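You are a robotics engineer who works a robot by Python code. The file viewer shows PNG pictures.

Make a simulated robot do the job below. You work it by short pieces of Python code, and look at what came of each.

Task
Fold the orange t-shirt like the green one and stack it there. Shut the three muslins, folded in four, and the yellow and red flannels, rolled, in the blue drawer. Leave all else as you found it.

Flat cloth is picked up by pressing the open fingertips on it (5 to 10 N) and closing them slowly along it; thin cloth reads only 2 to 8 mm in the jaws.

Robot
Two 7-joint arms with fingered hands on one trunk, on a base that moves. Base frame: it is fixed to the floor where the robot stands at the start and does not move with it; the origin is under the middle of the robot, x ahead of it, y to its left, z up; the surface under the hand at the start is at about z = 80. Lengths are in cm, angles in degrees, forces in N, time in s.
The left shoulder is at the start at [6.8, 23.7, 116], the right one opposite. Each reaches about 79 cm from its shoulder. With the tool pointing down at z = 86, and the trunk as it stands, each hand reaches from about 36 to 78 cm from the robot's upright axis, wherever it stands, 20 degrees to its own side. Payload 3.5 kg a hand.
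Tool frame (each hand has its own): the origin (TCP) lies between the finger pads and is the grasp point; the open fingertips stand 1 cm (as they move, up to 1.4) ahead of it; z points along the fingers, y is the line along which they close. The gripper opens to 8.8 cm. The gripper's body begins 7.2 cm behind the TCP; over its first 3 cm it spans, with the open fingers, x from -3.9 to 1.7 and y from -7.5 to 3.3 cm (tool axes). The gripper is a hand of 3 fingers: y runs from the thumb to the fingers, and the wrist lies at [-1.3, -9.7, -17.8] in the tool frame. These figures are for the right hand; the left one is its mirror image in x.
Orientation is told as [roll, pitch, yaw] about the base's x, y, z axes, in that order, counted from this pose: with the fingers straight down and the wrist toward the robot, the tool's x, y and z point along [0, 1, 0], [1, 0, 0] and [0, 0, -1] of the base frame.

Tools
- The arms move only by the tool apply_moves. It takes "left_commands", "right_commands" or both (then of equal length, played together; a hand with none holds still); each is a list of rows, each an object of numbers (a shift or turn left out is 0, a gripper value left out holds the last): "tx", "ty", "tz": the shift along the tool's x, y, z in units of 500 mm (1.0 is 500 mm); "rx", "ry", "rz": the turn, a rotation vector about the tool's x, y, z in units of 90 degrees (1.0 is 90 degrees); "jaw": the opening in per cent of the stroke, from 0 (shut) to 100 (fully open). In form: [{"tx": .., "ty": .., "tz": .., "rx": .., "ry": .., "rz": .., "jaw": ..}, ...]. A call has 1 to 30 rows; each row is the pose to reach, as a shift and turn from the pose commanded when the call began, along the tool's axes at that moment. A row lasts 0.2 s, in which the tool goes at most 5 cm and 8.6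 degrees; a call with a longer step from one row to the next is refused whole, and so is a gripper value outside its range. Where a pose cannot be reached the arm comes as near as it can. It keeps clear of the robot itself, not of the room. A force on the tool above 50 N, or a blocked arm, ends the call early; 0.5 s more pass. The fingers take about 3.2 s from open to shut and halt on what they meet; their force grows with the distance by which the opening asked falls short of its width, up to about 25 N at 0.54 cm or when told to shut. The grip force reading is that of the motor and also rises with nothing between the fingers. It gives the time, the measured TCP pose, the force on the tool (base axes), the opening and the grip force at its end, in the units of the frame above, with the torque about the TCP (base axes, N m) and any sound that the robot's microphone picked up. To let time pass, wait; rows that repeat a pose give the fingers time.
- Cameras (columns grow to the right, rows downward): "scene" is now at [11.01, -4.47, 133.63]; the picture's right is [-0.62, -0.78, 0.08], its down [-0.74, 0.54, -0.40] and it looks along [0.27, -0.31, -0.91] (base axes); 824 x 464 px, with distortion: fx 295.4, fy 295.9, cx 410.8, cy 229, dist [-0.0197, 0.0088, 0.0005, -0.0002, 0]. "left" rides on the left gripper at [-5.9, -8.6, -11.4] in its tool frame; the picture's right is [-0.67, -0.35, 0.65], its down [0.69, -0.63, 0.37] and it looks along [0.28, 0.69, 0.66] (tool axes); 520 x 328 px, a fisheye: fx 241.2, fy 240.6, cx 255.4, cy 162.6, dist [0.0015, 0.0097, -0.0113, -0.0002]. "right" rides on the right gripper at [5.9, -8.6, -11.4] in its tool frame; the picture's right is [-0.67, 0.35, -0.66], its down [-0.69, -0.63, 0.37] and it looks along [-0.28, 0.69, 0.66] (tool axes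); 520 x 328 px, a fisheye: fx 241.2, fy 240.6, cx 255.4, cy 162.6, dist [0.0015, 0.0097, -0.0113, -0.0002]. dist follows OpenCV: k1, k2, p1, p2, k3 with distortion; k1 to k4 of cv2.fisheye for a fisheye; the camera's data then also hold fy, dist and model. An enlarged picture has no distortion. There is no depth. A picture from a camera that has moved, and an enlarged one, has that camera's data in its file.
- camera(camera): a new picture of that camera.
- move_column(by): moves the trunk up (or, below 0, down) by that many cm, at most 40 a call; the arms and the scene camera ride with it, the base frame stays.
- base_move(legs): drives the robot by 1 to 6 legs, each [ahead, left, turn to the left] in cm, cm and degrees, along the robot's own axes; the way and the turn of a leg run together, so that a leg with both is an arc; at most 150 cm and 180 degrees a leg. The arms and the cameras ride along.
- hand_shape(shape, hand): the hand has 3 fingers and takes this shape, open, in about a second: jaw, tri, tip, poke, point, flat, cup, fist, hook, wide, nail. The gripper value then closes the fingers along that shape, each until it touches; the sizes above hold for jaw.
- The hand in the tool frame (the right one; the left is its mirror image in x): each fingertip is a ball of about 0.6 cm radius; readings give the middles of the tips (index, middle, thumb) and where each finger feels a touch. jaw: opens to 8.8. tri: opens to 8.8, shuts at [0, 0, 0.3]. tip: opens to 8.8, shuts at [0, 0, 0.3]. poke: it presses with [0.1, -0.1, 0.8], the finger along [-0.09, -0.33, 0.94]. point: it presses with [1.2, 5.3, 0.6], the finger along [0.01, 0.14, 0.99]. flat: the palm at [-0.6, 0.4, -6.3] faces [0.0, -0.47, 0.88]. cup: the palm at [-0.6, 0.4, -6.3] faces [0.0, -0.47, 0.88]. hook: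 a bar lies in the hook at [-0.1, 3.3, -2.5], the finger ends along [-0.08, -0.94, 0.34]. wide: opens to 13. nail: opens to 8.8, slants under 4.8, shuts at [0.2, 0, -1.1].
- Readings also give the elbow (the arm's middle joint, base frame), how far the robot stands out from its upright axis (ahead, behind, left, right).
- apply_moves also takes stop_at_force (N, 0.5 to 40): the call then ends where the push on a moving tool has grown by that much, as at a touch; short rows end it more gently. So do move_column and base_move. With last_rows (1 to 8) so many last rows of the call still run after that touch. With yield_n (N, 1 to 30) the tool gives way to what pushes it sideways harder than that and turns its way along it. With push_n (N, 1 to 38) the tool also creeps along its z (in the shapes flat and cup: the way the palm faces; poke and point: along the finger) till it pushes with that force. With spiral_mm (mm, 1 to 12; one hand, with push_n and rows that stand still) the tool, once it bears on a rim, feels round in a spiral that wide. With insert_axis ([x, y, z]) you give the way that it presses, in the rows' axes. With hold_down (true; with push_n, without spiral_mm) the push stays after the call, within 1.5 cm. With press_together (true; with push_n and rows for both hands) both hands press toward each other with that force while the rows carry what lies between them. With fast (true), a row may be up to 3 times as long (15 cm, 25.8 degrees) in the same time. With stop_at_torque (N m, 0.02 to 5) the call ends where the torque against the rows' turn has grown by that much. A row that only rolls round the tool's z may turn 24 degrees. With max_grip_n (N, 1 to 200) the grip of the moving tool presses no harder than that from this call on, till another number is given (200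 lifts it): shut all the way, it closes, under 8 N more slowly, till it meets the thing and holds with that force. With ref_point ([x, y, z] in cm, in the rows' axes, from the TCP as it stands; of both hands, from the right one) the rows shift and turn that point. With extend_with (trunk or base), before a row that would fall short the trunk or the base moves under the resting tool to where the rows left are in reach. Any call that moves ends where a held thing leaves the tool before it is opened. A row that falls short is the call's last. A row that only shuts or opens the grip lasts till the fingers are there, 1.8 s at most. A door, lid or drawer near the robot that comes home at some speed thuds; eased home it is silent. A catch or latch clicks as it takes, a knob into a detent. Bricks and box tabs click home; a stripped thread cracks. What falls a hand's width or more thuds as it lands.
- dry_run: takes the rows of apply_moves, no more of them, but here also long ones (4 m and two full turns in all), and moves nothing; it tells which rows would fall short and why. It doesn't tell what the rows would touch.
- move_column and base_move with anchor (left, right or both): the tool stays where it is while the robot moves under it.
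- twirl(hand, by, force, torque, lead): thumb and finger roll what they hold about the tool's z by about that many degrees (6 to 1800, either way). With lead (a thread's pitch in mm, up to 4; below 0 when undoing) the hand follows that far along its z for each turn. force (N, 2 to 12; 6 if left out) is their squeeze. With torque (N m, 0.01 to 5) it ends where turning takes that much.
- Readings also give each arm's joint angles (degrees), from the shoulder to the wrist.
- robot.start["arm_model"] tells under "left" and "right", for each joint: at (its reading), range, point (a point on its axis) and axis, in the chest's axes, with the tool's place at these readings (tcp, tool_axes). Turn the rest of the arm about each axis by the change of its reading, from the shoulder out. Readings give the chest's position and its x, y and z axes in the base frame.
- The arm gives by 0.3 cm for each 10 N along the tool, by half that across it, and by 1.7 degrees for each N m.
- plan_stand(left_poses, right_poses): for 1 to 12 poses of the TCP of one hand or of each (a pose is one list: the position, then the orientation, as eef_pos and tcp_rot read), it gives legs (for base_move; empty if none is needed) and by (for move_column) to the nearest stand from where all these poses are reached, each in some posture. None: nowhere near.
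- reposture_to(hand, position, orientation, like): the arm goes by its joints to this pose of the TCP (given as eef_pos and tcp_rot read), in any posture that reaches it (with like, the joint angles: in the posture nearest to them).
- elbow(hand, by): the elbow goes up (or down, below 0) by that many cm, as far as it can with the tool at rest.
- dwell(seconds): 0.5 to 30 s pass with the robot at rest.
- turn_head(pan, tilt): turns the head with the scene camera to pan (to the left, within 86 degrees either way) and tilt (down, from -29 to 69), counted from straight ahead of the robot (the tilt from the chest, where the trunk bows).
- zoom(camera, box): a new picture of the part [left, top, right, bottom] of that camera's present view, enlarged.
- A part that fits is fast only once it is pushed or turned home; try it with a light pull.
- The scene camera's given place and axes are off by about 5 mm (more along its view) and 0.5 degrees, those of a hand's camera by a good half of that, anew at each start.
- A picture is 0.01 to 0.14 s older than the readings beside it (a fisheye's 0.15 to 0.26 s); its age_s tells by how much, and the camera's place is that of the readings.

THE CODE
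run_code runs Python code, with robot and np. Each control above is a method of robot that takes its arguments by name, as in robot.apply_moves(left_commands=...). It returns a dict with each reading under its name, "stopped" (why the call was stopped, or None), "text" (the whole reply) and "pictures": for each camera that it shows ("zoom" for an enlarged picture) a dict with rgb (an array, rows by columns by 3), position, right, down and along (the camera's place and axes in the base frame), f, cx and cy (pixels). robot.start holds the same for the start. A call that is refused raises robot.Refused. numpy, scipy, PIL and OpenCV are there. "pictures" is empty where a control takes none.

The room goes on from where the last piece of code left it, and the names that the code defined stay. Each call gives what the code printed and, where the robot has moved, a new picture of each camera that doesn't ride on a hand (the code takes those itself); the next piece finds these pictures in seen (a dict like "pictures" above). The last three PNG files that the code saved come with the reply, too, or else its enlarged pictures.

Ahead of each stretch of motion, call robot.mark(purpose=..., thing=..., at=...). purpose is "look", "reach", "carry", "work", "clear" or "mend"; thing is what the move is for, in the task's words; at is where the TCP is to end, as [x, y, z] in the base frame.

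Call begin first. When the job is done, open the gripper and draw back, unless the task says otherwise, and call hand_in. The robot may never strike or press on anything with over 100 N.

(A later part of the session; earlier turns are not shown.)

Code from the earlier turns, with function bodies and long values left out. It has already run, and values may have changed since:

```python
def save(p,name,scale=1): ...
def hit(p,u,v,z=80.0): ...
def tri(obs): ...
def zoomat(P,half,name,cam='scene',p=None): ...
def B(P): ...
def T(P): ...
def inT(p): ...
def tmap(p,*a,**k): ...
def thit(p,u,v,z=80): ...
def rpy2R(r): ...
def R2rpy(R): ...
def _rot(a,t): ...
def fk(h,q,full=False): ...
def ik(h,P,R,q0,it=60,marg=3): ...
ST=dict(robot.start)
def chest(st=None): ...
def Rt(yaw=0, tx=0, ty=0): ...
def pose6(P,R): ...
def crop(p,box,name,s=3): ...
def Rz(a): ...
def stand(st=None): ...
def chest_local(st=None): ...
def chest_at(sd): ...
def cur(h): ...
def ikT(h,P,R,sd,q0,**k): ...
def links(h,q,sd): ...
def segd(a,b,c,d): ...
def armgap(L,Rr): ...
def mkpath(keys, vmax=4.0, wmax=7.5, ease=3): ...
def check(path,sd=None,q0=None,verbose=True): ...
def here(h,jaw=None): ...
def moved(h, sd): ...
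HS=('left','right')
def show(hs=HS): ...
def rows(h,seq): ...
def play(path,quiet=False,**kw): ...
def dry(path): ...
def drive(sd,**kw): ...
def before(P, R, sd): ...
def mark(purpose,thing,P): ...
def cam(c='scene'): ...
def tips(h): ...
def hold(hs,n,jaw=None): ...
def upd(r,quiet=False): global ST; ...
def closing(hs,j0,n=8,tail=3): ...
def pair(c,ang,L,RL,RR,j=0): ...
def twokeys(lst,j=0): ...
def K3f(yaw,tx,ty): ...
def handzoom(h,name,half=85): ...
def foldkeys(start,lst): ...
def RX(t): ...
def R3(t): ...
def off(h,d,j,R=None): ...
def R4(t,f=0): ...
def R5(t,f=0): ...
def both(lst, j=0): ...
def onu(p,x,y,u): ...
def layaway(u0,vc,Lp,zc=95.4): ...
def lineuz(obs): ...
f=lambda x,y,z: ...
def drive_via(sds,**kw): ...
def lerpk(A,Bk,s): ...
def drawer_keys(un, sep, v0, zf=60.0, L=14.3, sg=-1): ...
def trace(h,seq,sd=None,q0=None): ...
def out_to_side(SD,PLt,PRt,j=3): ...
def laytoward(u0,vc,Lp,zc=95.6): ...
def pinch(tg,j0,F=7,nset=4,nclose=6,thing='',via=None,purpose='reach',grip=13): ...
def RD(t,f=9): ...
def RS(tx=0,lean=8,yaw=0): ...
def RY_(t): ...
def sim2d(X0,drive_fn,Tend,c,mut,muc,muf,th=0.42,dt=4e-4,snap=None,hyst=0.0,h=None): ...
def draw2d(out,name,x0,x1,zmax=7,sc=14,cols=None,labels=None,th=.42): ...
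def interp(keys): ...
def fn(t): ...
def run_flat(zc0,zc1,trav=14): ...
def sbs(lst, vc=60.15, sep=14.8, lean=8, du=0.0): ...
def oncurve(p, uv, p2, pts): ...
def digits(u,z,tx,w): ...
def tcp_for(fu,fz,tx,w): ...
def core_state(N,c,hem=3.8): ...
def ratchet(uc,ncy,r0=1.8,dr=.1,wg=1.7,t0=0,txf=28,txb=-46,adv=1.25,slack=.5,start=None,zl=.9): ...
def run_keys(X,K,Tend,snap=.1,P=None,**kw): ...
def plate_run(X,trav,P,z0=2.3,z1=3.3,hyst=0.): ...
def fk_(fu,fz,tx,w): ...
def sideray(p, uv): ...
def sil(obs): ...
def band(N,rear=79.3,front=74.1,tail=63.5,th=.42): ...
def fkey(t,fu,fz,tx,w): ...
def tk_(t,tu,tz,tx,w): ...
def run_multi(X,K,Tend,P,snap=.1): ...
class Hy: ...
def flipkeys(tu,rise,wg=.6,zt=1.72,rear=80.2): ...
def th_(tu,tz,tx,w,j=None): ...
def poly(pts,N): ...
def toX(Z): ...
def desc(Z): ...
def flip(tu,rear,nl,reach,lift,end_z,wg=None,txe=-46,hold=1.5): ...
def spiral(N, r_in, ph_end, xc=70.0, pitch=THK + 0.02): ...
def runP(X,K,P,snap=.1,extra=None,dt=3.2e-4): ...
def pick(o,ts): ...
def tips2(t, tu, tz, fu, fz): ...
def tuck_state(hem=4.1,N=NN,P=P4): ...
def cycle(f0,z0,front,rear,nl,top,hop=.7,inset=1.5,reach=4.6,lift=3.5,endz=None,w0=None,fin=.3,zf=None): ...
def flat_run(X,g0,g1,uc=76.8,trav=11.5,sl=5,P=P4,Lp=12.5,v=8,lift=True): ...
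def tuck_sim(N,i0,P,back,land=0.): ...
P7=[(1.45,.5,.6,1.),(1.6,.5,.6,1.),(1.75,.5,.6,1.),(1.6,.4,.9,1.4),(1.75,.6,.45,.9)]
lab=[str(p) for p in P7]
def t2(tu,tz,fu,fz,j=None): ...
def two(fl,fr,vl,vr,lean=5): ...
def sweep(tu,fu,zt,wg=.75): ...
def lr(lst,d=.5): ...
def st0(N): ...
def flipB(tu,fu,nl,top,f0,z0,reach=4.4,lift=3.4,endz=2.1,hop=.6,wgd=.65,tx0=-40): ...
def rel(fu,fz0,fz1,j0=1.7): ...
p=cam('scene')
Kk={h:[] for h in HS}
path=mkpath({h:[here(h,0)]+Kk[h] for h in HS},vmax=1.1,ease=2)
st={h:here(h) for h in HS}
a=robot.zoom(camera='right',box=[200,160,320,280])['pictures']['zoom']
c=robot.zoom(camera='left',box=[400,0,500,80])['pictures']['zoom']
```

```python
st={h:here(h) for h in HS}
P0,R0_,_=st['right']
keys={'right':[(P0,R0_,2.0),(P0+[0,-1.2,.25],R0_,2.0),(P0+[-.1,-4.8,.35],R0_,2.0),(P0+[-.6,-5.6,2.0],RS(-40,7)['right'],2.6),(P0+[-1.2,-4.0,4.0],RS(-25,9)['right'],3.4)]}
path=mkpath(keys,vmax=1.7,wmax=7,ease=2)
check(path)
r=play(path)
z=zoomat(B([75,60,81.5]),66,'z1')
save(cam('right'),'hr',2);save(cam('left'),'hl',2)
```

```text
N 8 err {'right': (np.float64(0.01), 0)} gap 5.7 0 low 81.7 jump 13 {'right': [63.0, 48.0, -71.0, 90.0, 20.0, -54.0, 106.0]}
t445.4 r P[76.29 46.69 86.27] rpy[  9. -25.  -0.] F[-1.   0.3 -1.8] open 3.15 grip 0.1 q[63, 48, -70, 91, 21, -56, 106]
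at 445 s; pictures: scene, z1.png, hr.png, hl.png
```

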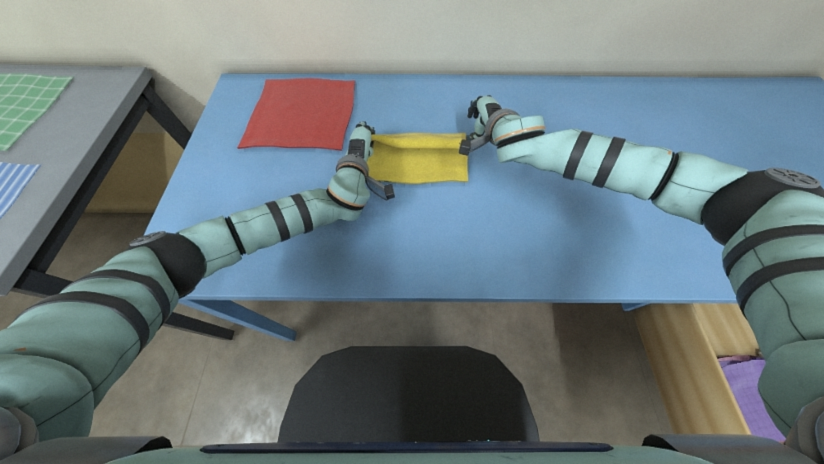

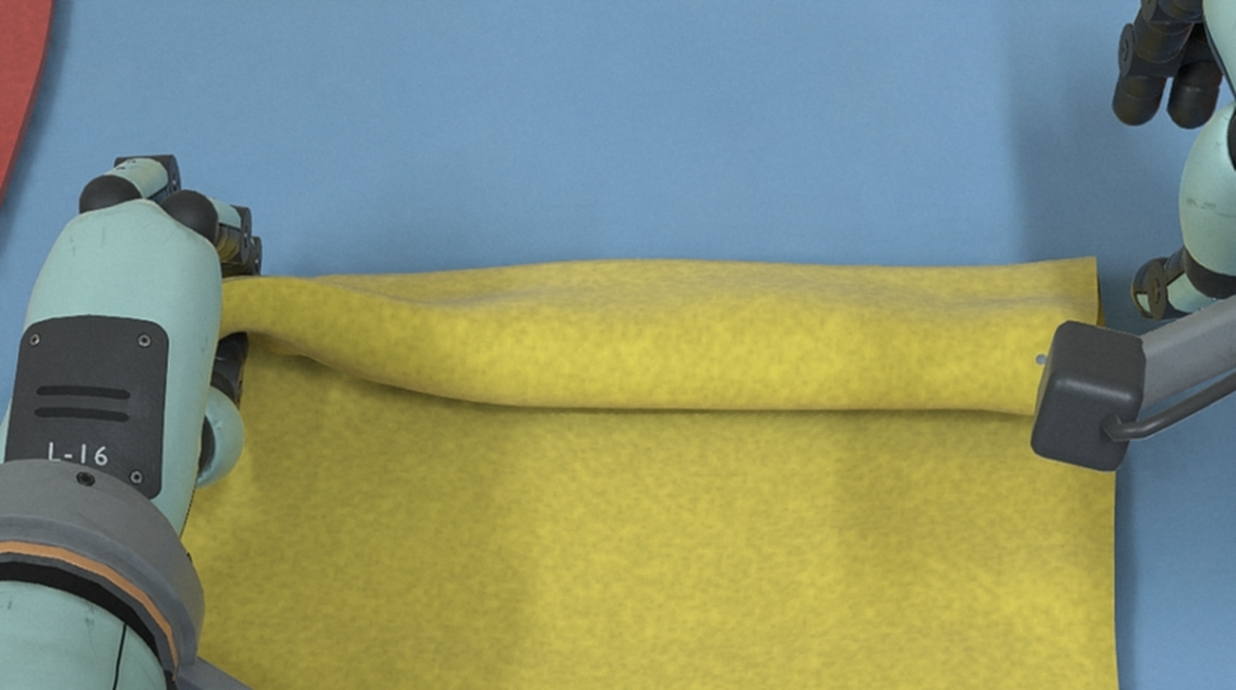

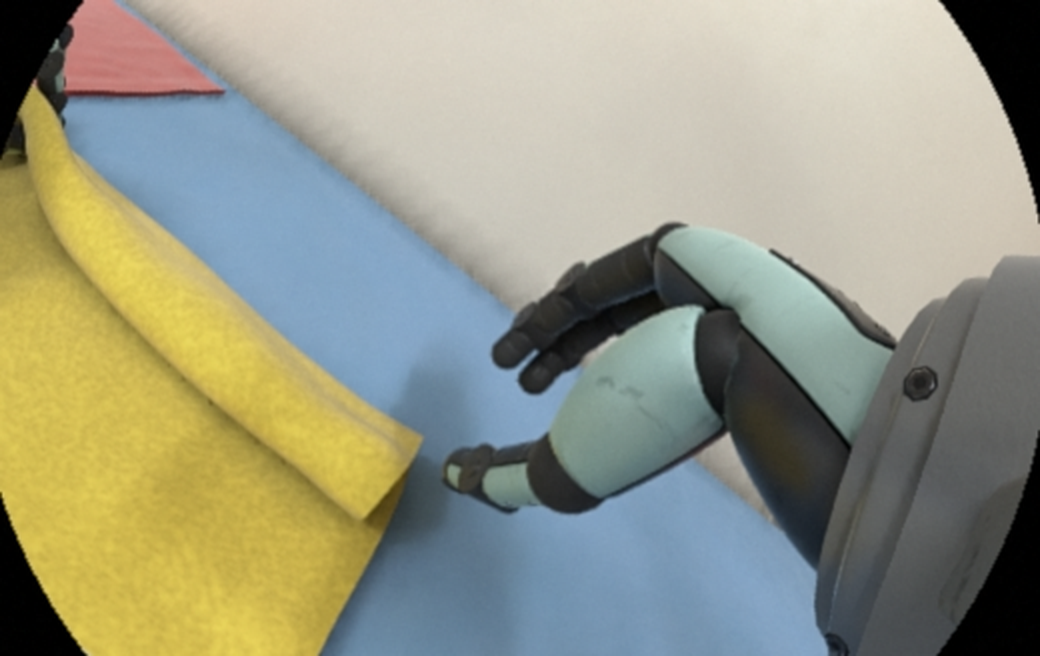

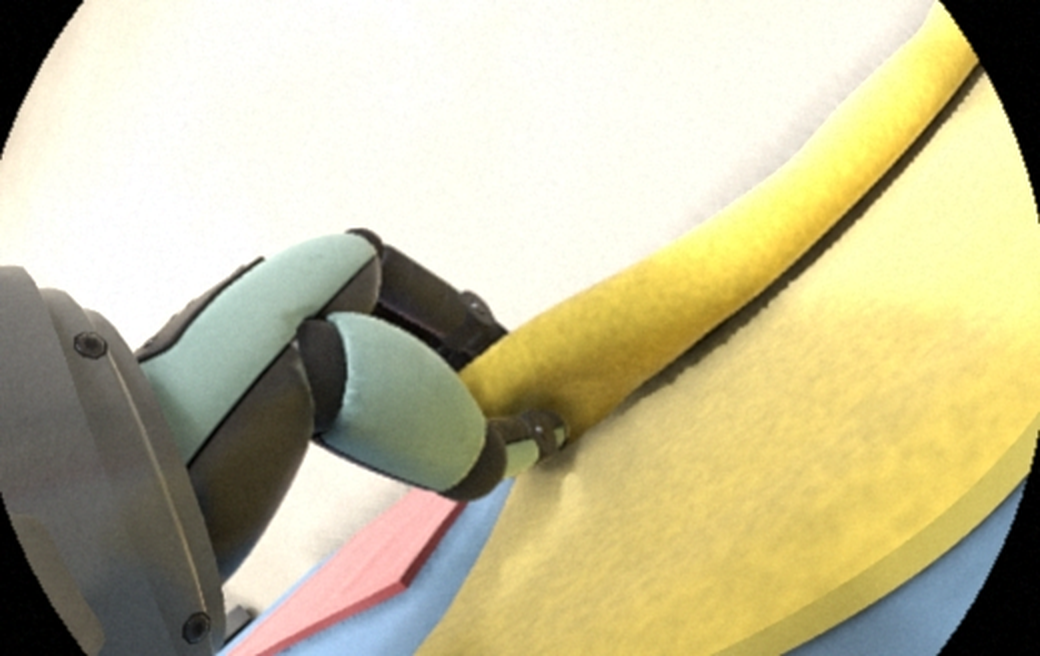

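```python
st={h:here(h) for h in HS}
mark('work','yellow flannel',[67.3,50.8,84.5])
r=play({'left':[off('left',(0.1,0,.2),2.0),off('left',(0.2,0,.35),2.0)]})
print(np.round(tips('left'),1))
if ST['left_opening']>1.6 and ST['left_grip_force']<1.5:
    st={h:here(h) for h in HS};P0,R0_,_=st['left'];Q0,RQ,_=st['right']
    keys={'left':[(P0,R0_,2.0),(P0+[0,1.2,.25],R0_,2.0),(P0+[-.1,4.6,.4],R0_,2.0),(P0+[-1.5,5.2,2.4],RS(-38,5)['left'],2.6),(np.array([70,71.5,85.8]),RS(-15,5)['left'],3.3),(np.array([67.0,68.8,84.3]),RS(-2,4)['left'],3.3)],
          'right':[(Q0,RQ,3.3),(Q0+[-.8,.3,0],RS(-23,9)['right'],3.3),(Q0+[-3,1.2,0],RS(-18,8)['right'],3.3),(Q0+[-4.8,2,0],RS(-13,7)['right'],3.3),(np.array([69.0,50,85.5]),RS(-6,5)['right'],3.3),(np.array([67.7,50.8,84.3]),RS(-2,4)['right'],3.3)]}
    path=mkpath(keys,vmax=2.0,wmax=7.5,ease=2)
    q,e,g=check(path)
    if e<.3 and g>1: r=play(path)
z=zoomat(B([72,60,81]),72,'z1')
pl=cam('left');pr=cam('right')
a=tmap(pl,60,84,45,75,z=80.4,res=22,name='ml',grid=2);b=tmap(pr,60,84,45,75,z=80.4,res=22,name='mr',grid=2)
```

```text
t446.2 l P[76.46 69.86 82.37] rpy[ -5. -48.   0.] F[3.  1.6 1. ] open 1.75 grip 0.1 q[50, 30, -64, 78, -27, -60, 124]
[[77.8 69.4 83.3]
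 [77.9 70.7 83.3]
 [75.5 69.8 81. ]]
N 11 err {'left': (np.float64(0.01), 3), 'right': (np.float64(0.02), 9)} gap 3.3 10 low 81.9 jump 15 {'left': [62.0, 39.0, -62.0, 98.0, 54.0, -86.0, 99.0], 'right': [70.0, 45.0, -74.0, 98.0, 56.0, -77.0, 103.0]}
t448.9 l P[66.95 68.79 84.3 ] rpy[-4. -2.  0.] F[ 1.5  0.8 -1. ] open 3.15 grip 0.0 q[62, 39, -63, 99, 54, -86, 99]
t448.9 r P[67.71 50.79 84.32] rpy[ 4. -2.  0.] F[ 1.2 -1.4  0. ] open 3.15 grip 0.1 q[70, 45, -74, 99, 55, -77, 104]
at 449 s; pictures: scene, z1.png, ml.png, mr.png
```

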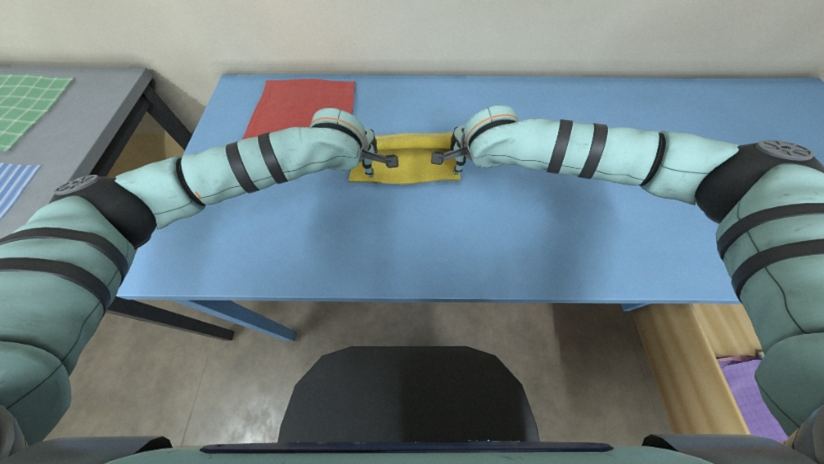

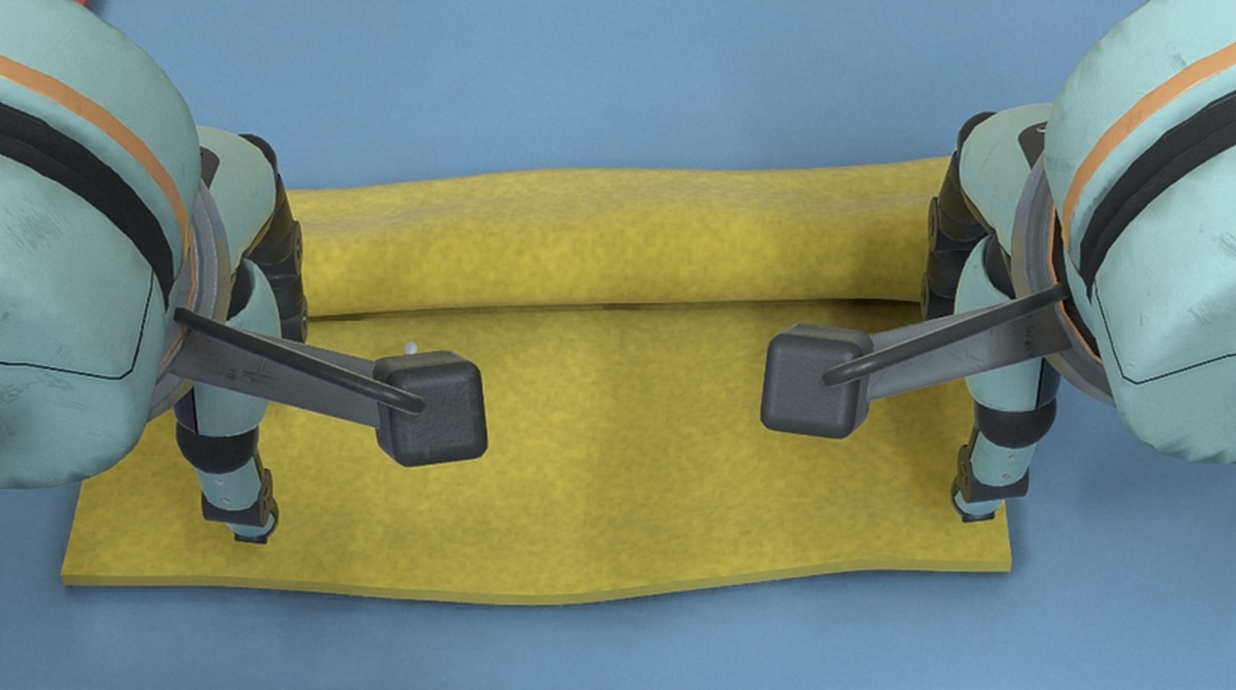

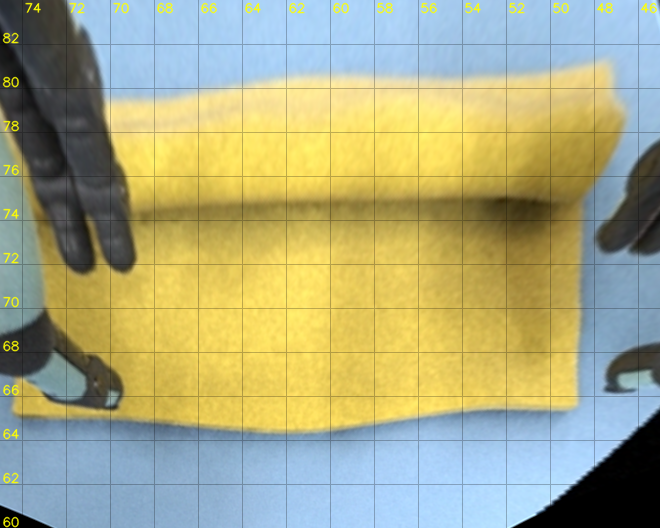

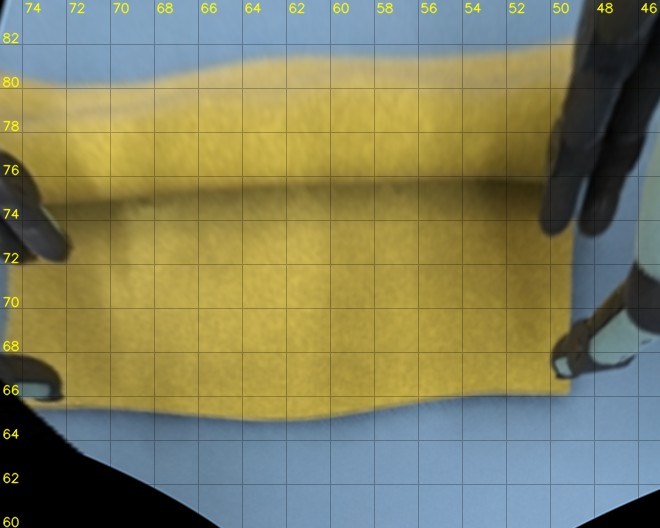

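```python
J=3.6;Rp=RS(-1.5,4)
tg={'left':(np.array([68.25,70.7,81.45]),Rp['left']),'right':(np.array([68.85,52.7,81.45]),Rp['right'])}
keys={h:[here(h,J),(tg[h][0]+[-.1,-.2,1.2],tg[h][1],J),(tg[h][0],tg[h][1],J)] for h in tg}
path=mkpath(keys,vmax=2.0,ease=2)
q,e,g=check(path)
mark('reach','yellow flannel',tg['right'][0])
play(path,quiet=True)
mark('work','yellow flannel',tg['right'][0])
js=[J]*3+list(np.linspace(J,0,8)[1:])+[0]
r=play({h:[(*cur(h),j) for j in js] for h in tg},push_n=8,max_grip_n=13)
for h in tg: print(h,ST[h+'_fingertips'])
z=zoomat(B([71,61.5,81]),72,'z1')
save(cam('right'),'hr',2);save(cam('left'),'hl',2)
```

```text
N 3 err {'left': (np.float64(0.0), 1), 'right': (np.float64(0.0), 1)} gap 3.2 1 low 90.7 jump 4 {'left': [60.0, 39.0, -64.0, 93.0, 51.0, -78.0, 94.0], 'right': [69.0, 39.0, -75.0, 90.0, 53.0, -73.0, 102.0]}
t453.1 l P[68.32 70.67 81.15] rpy[-4. -2.  0.] F[2.6 0.9 8.6] open 1.27 grip 12.7 q[60, 39, -63, 92, 50, -77, 94]
t453.1 r P[68.87 52.83 81.1 ] rpy[ 4. -2.  0.] F[3.6 0.4 8.8] open 1.15 grip 13.1 q[68, 39, -75, 90, 53, -73, 101]
left [[-0.61, 0.91, 0.2], [1.01, 1.19, 0.19], [-0.14, -0.54, -0.03]]
right [[0.52, 0.91, 0.26], [-0.93, 1.08, 0.21], [0.07, -0.54, 0.1]]
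at 453 s; pictures: scene, z1.png, hr.png, hl.png
```

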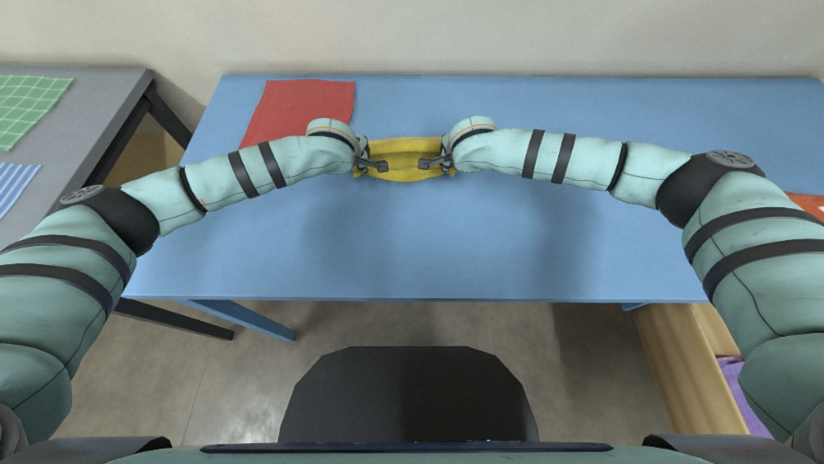

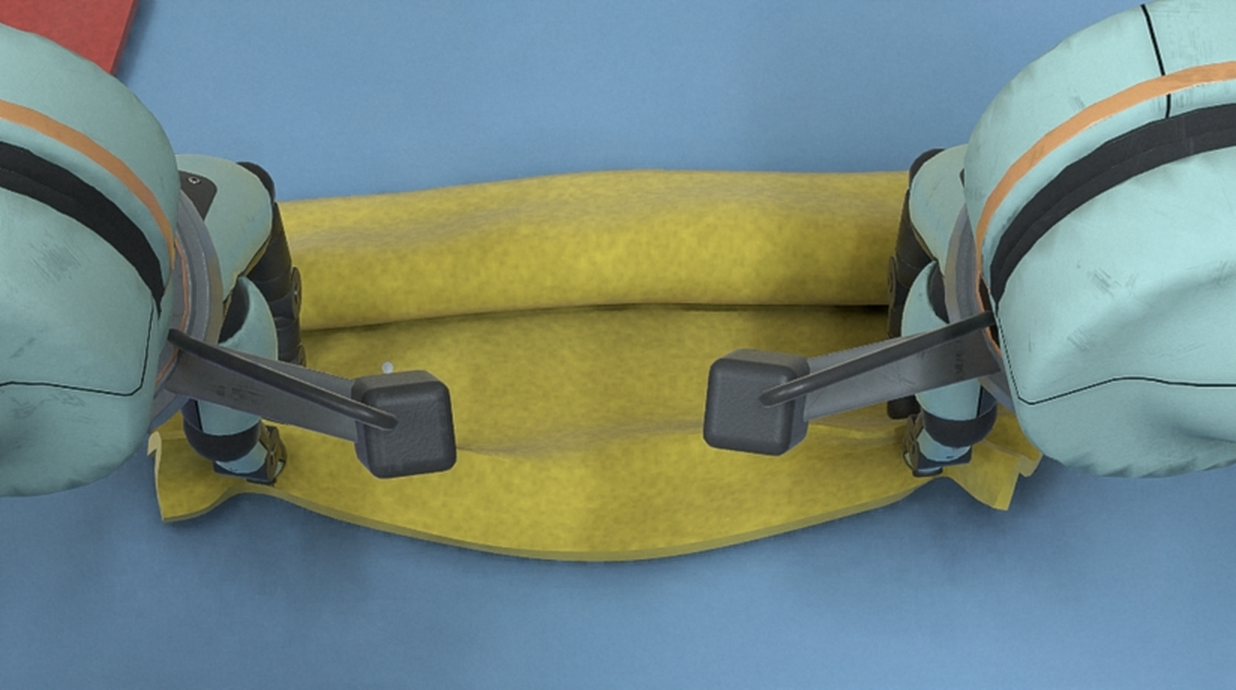

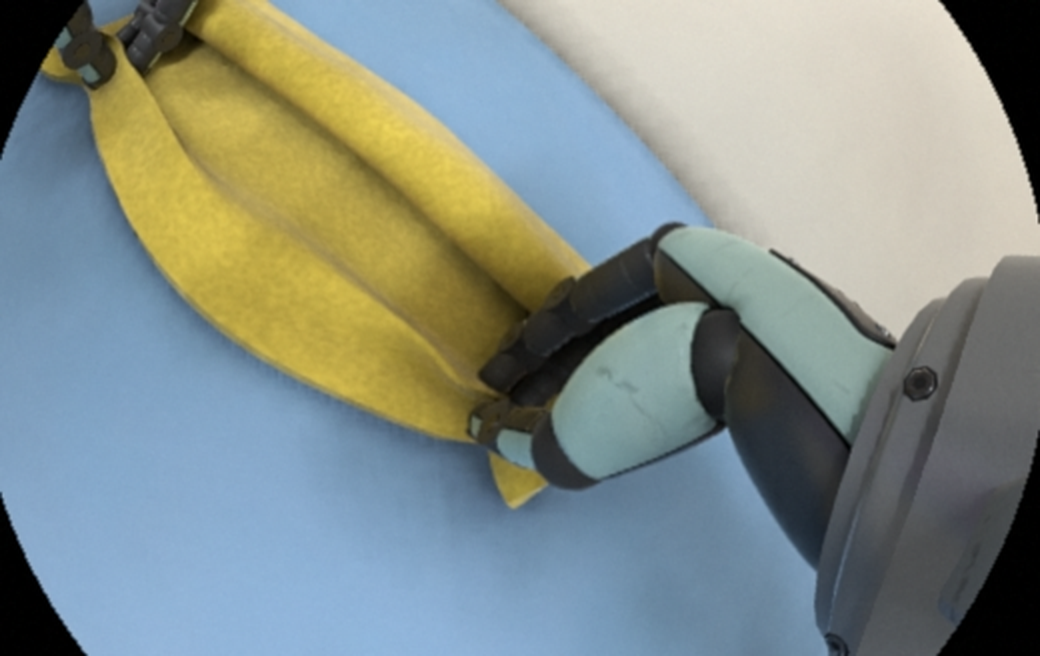

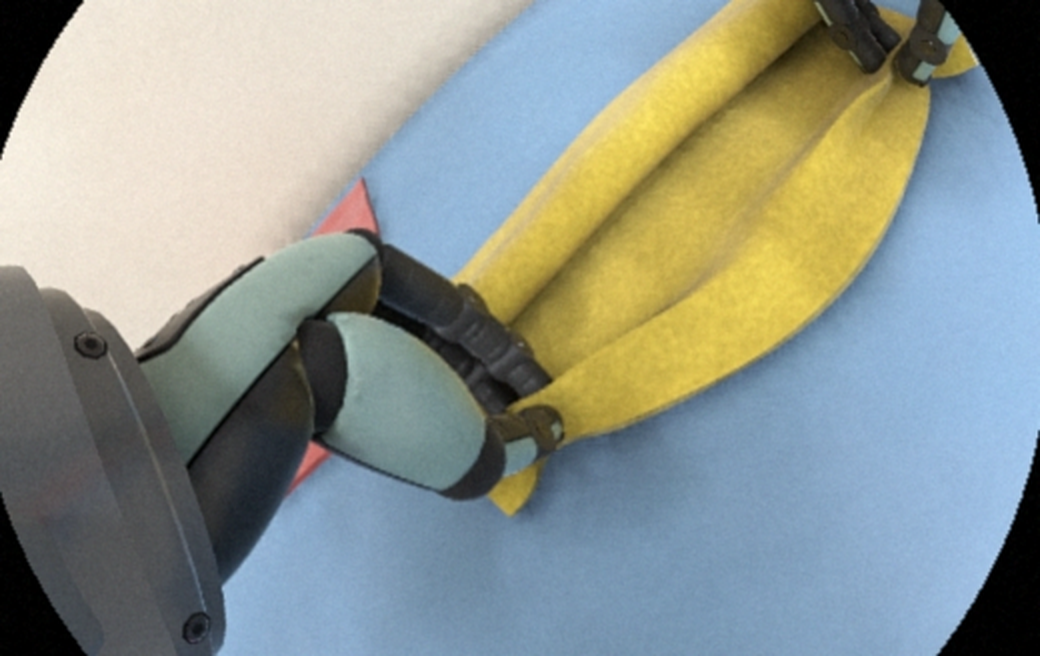

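```python
ps=z
for n,uv in dict(fL=(315,329),fM=(600,306),fR=(880,306),rL=(300,200),rM=(600,171),rR=(890,172)).items(): print(n,np.round(thit(ps,uv[0]/1.5,uv[1]/1.5,81.0 if n[0]=='f' else 82.2)+[.7,-.55,0],1))
Kk=two(*lr([(67.0,81.9,-1,0),(63.6,82.3,2,0),(63.2,83.4,8,0),(64.6,85.2,18,0),(67.2,86.0,30,0),(69.6,85.2,39,0),(70.6,84.4,42,0)],d=.3),70.8,52.7,lean=4)
path=mkpath({h:[here(h,0)]+Kk[h] for h in HS},vmax=1.6,wmax=7,ease=2)
q,e,g=check(path);dry(path)
qq=np.array(ST['right_joint angles'],float)
print(trace('right',path['right'][::2]))
```

```text
fL [72.2 69.3 81. ]
fM [73.1 61.5 81. ]
fR [73.2 53.7 81. ]
rL [75.8 69.8 82.2]
rM [76.9 61.5 82.2]
rR [76.9 53.4 82.2]
N 11 err {'left': (np.float64(0.02), 7), 'right': (np.float64(0.46), 10)} gap 3.3 0 low 90.8 jump 24 {'left': [84.0, 13.0, -58.0, 18.0, 106.0, -101.0, 53.0], 'right': [87.0, 9.0, -68.0, 11.0, 116.0, -97.0, 50.0]}
dry: right hand would fall short: row 11 (row 11: the arm is stretched; short by 0.4 cm and 1.0 degrees; the last pose is in reach with the trunk moved by -10.0 cm; with extend_with the robot looks for a place from which the rows are in reach)
left fingertips at the last pose, as now bent (base frame): [[81.4, 57.8, 83.3], [81.8, 59.3, 83.0], [80.5, 58.4, 84.4]]
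right fingertips at the last pose, as now bent (base frame): [[79.1, 40.8, 83.1], [78.9, 39.4, 83.1], [78.0, 40.6, 84.3]]
[[ 68  39 -75  91  53 -74 102   0]
 [ 68  42 -75  99  55 -80 106   0]
 [ 71  43 -74  98  72 -83 102   0]
 [ 77  39 -72  81  94 -86  88   0]
 [ 82  27 -71  52 110 -94  71   0]
 [ 87   9 -69  11 116 -97  50   5]]
at 453 s; pictures: scene
```

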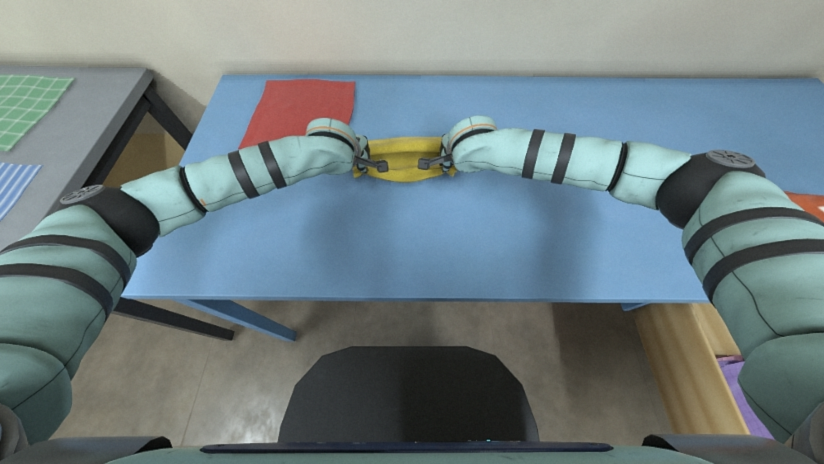

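```python
Kk=two(*lr([(66.6,81.8,-1,0),(61.3,82.1,1,0),(61.1,83.0,6,0),(62.7,84.7,15,0),(64.8,85.3,26,0),(66.5,84.9,35,0),(67.4,84.3,40,0)],d=.35),70.8,52.7,lean=4)
path=mkpath({h:[here(h,0)]+Kk[h] for h in HS},vmax=1.6,wmax=6.5,ease=2)
q,e,g=check(path)
if e<.2:
    mark('work','yellow flannel',path['right'][-1][0])
    r=play(path)
    z=zoomat(B([67,61.5,82]),72,'z1')
    save(cam('right'),'hr',2);save(cam('left'),'hl',2)
```

```text
N 12 err {'left': (np.float64(0.02), 11), 'right': (np.float64(0.02), 9)} gap 3.3 0 low 90.7 jump 15 {'left': [75.0, 26.0, -60.0, 53.0, 107.0, -104.0, 73.0], 'right': [80.0, 25.0, -70.0, 48.0, 113.0, -97.0, 70.0]}
t456.3 l P[67.04 70.85 83.96] rpy[-4. 40. -0.] F[ 1.5 -1.4 -1.4] open 0.7 grip 13.3 q[74, 27, -58, 54, 106, -105, 73]
t456.3 r P[67.73 52.76 83.9 ] rpy[ 4. 40. -0.] F[ 0.3  2.1 -0.4] open 0.5 grip 12.4 q[79, 25, -68, 49, 112, -99, 72]
at 456 s; pictures: scene, z1.png, hr.png, hl.png
```

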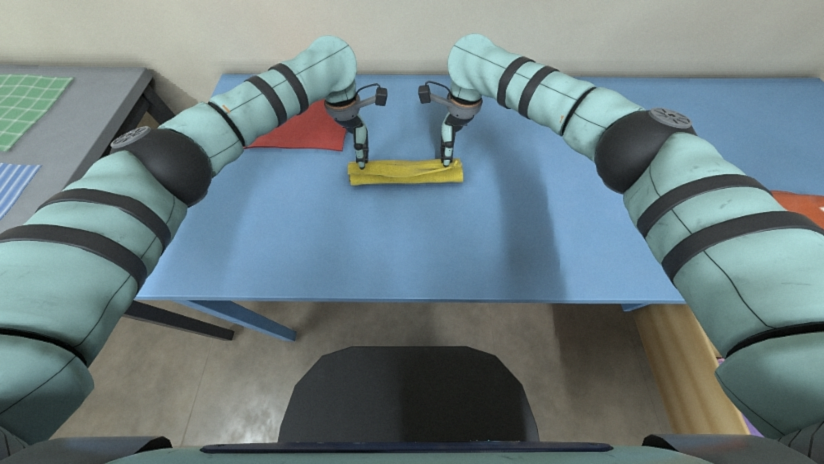

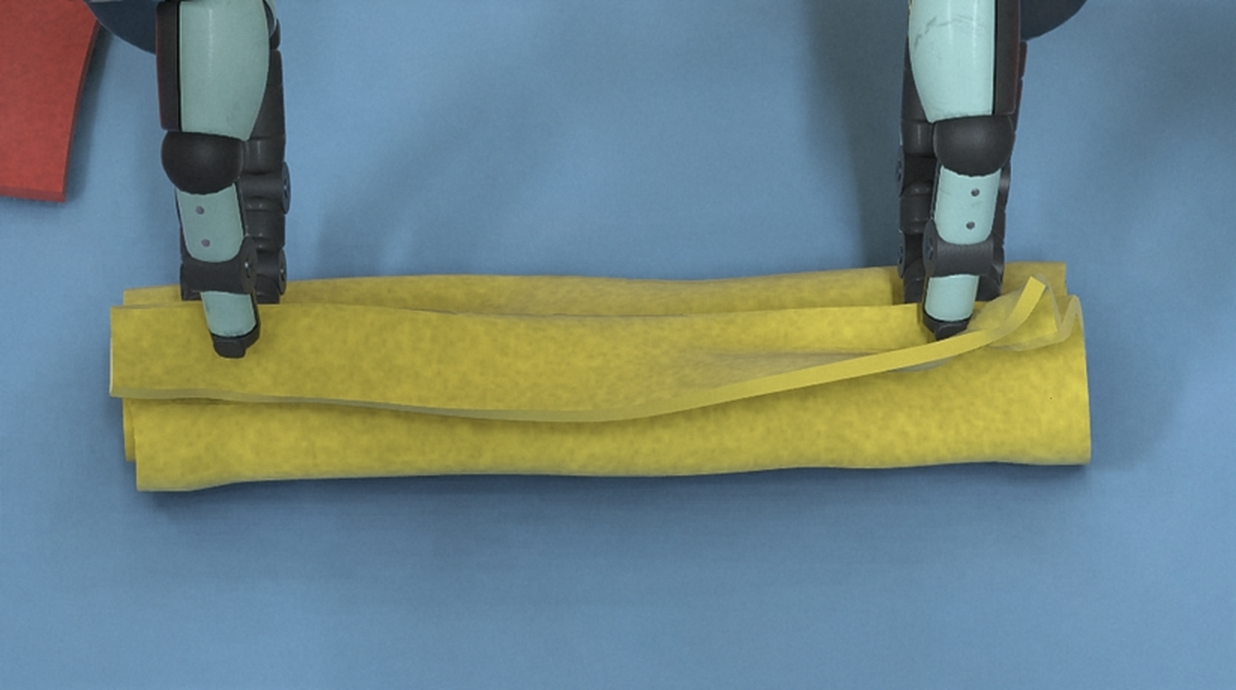

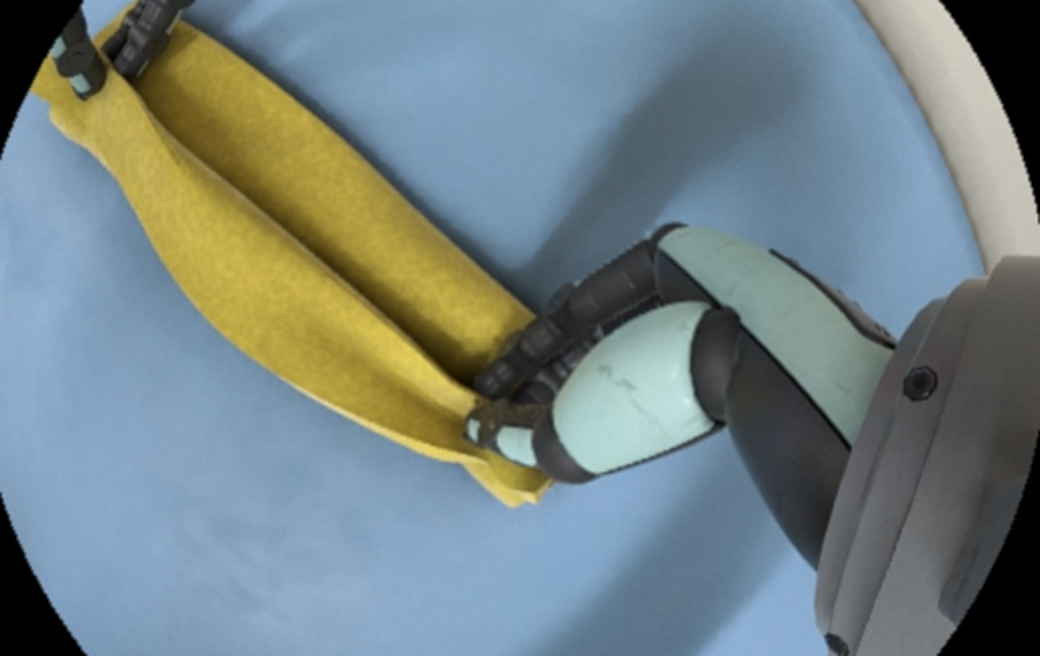

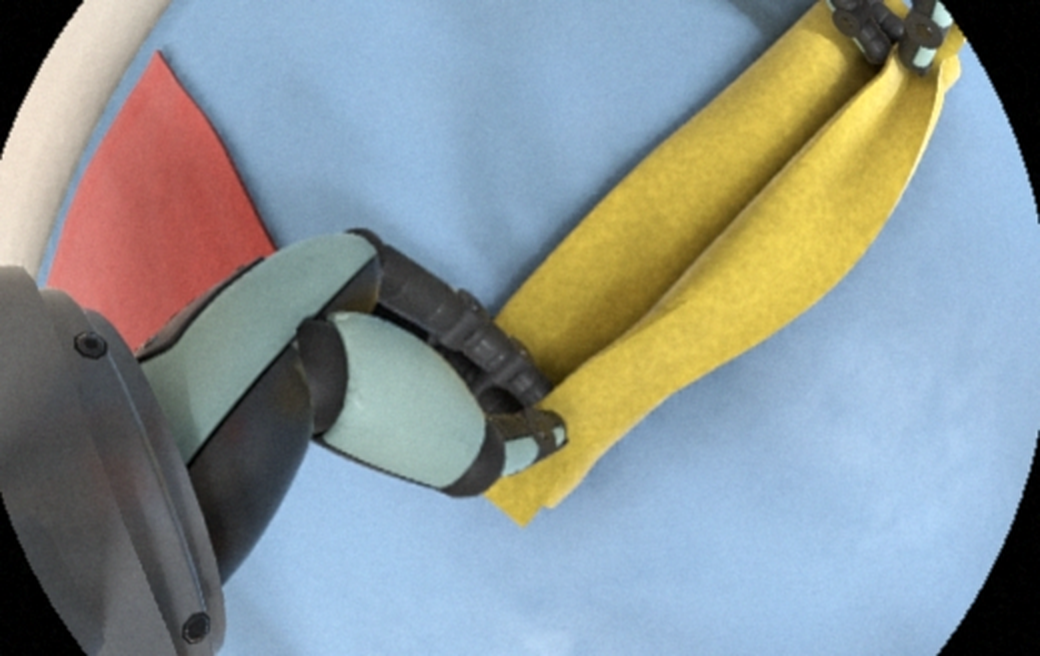

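```python
ps=z;pl=cam('left');pr=cam('right')
sil({'s rear':(ps,(600/1.5,280/1.5)),'s crest':(ps,(600/1.5,316/1.5)),'s front':(ps,(600/1.5,476/1.5)),'r rear':(pr,(360/2,155/2)),'l rear':(pl,(655/2,152/2)),'r crest':(pr,(285/2,230/2)),'l crest':(pl,(745/2,222/2)),'s rearL':(ps,(150/1.5,289/1.5)),'s frontL':(ps,(170/1.5,490/1.5)),'s rearR':(ps,(1040/1.5,263/1.5)),'s frontR':(ps,(1060/1.5,464/1.5))})
a=zoomat(B([67.5,73,82.5]),20,'a');b=zoomat(B([68,50.5,82.5]),20,'b')
```

```text
s rear [[70.5, 62.0], [69.9, 62.0], [69.2, 62.0]]
s crest [[69.3, 62.0], [68.6, 62.0], [68.0, 62.0]]
s front [[64.0, 61.9], [63.4, 61.9], [62.8, 61.9]]
r rear [[71.5, 62.0], [71.4, 61.8], [71.3, 61.6]]
l rear [[70.9, 61.6], [70.7, 61.8], [70.6, 62.0]]
r crest [[67.6, 62.2], [67.6, 62.0], [67.7, 61.8]]
l crest [[66.6, 60.9], [66.7, 61.1], [66.8, 61.4]]
s rearL [[70.2, 74.3], [69.5, 74.1], [68.8, 73.9]]
s frontL [[63.5, 73.2], [62.9, 73.0], [62.3, 72.8]]
s rearR [[71.2, 49.9], [70.5, 50.1], [69.8, 50.3]]
s frontR [[64.4, 49.9], [63.8, 50.0], [63.2, 50.2]]
at 456 s; pictures: a.png, b.png
```

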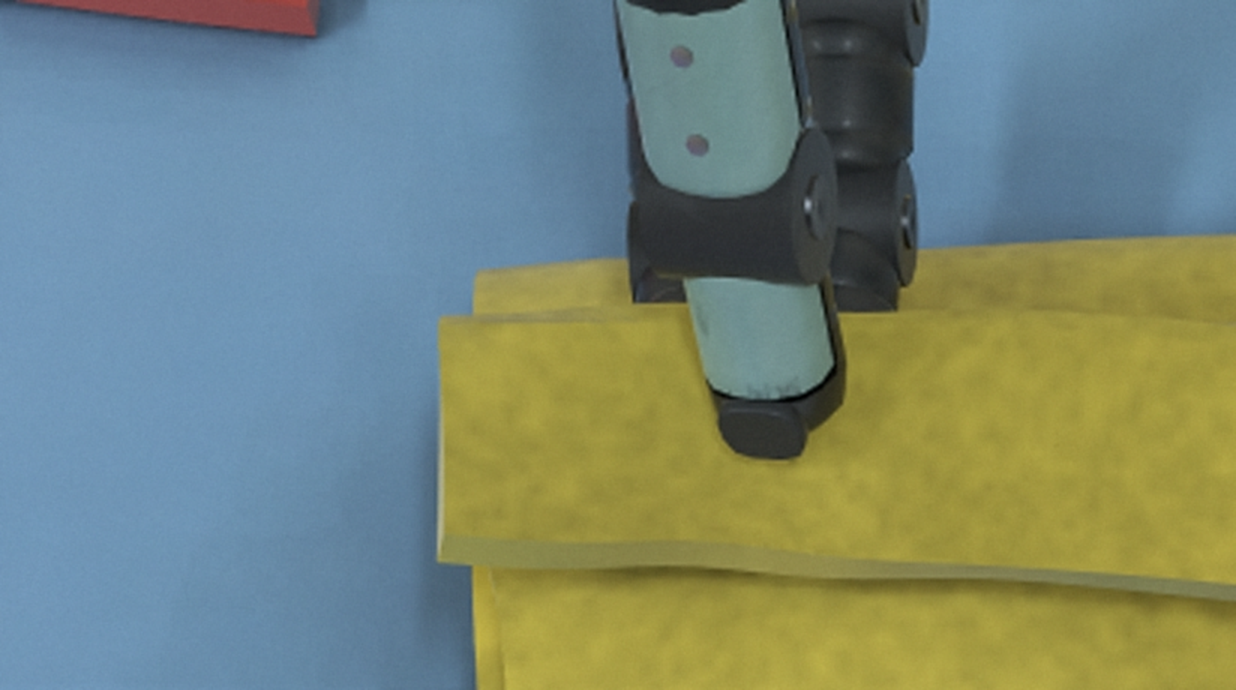

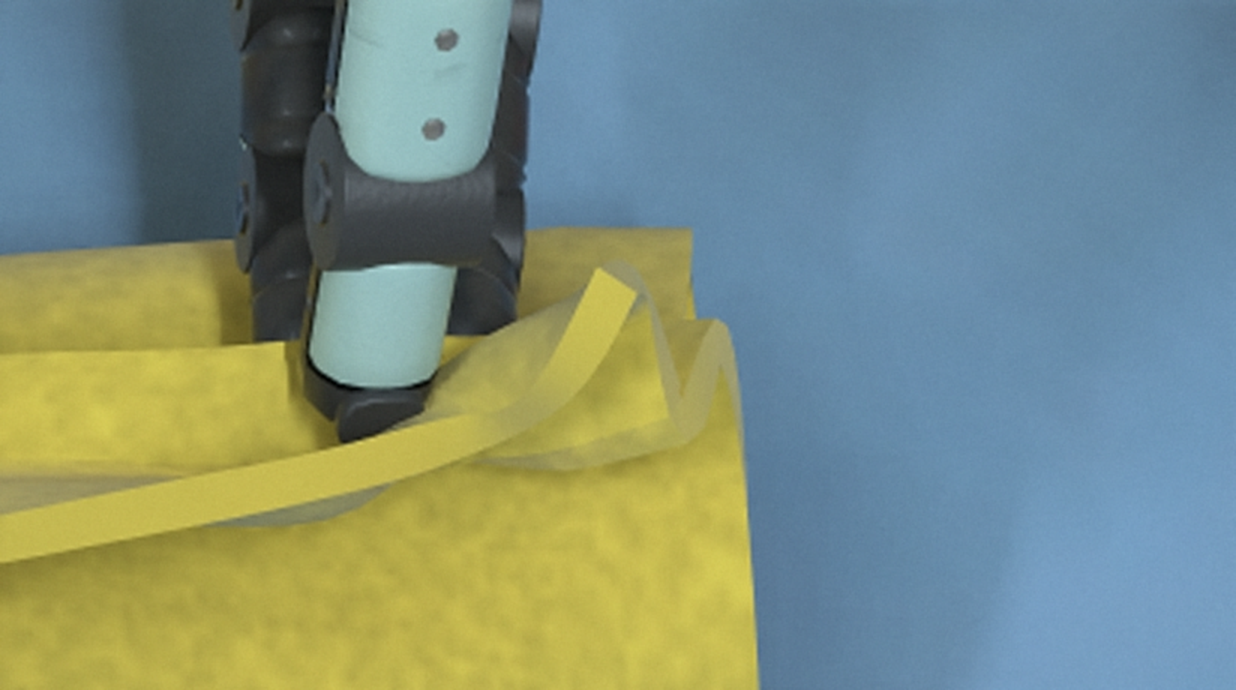

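```python
Kk=two(*lr([(68.4,84.3,37,0),(69.5,84.2,34,0),(69.6,84.4,33,1.6),(69.8,84.8,30,2.4),(70.6,85.9,23,2.9),(71.2,87.2,16,3.4),(70.6,88.2,9,3.9)],d=.35),70.8,52.7,lean=4)
q,e,g=check(Kk)
if e<.2:
    r=play({h:Kk[h][:4] for h in HS})
    print([ST[h+'_opening'] for h in HS],[ST[h+'_grip_force'] for h in HS])
    if min(ST[h+'_opening'] for h in HS)>2 and max(ST[h+'_grip_force'] for h in HS)<1.5:
        r=play({h:Kk[h][4:] for h in HS})
    z=zoomat(B([67,61.5,82]),72,'z1')
    save(cam('right'),'hr',2);save(cam('left'),'hl',2)
```

```text
N 7 err {'left': (np.float64(0.02), 2), 'right': (np.float64(0.01), 6)} gap 3.3 2 low 96.5 jump 10 {'left': [70.0, 39.0, -60.0, 85.0, 76.0, -87.0, 86.0], 'right': [78.0, 39.0, -71.0, 82.0, 79.0, -80.0, 89.0]}
t457.5 l P[69.46 70.76 84.8 ] rpy[-4. 30.  0.] F[ 1.1  1.1 -2.9] open 2.45 grip 0.0 q[73, 30, -58, 62, 96, -97, 74]
t457.5 r P[70.12 52.57 84.78] rpy[ 4. 30. -0.] F[ 0.9  0.2 -1.7] open 2.45 grip 0.0 q[79, 29, -68, 58, 101, -90, 74]
[2.45, 2.45] [0.0, 0.0]
t458.8 l P[70.23 70.87 88.21] rpy[-4.  9.  0.] F[ 1.1  1.1 -1.6] open 3.77 grip 0.2 q[70, 40, -59, 86, 76, -88, 86]
t458.8 r P[70.97 52.7  88.28] rpy[4. 9. 0.] F[ 0.8  1.2 -0.2] open 3.83 grip 0.1 q[79, 40, -72, 83, 79, -80, 90]
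at 459 s; pictures: scene, z1.png, hr.png, hl.png
```

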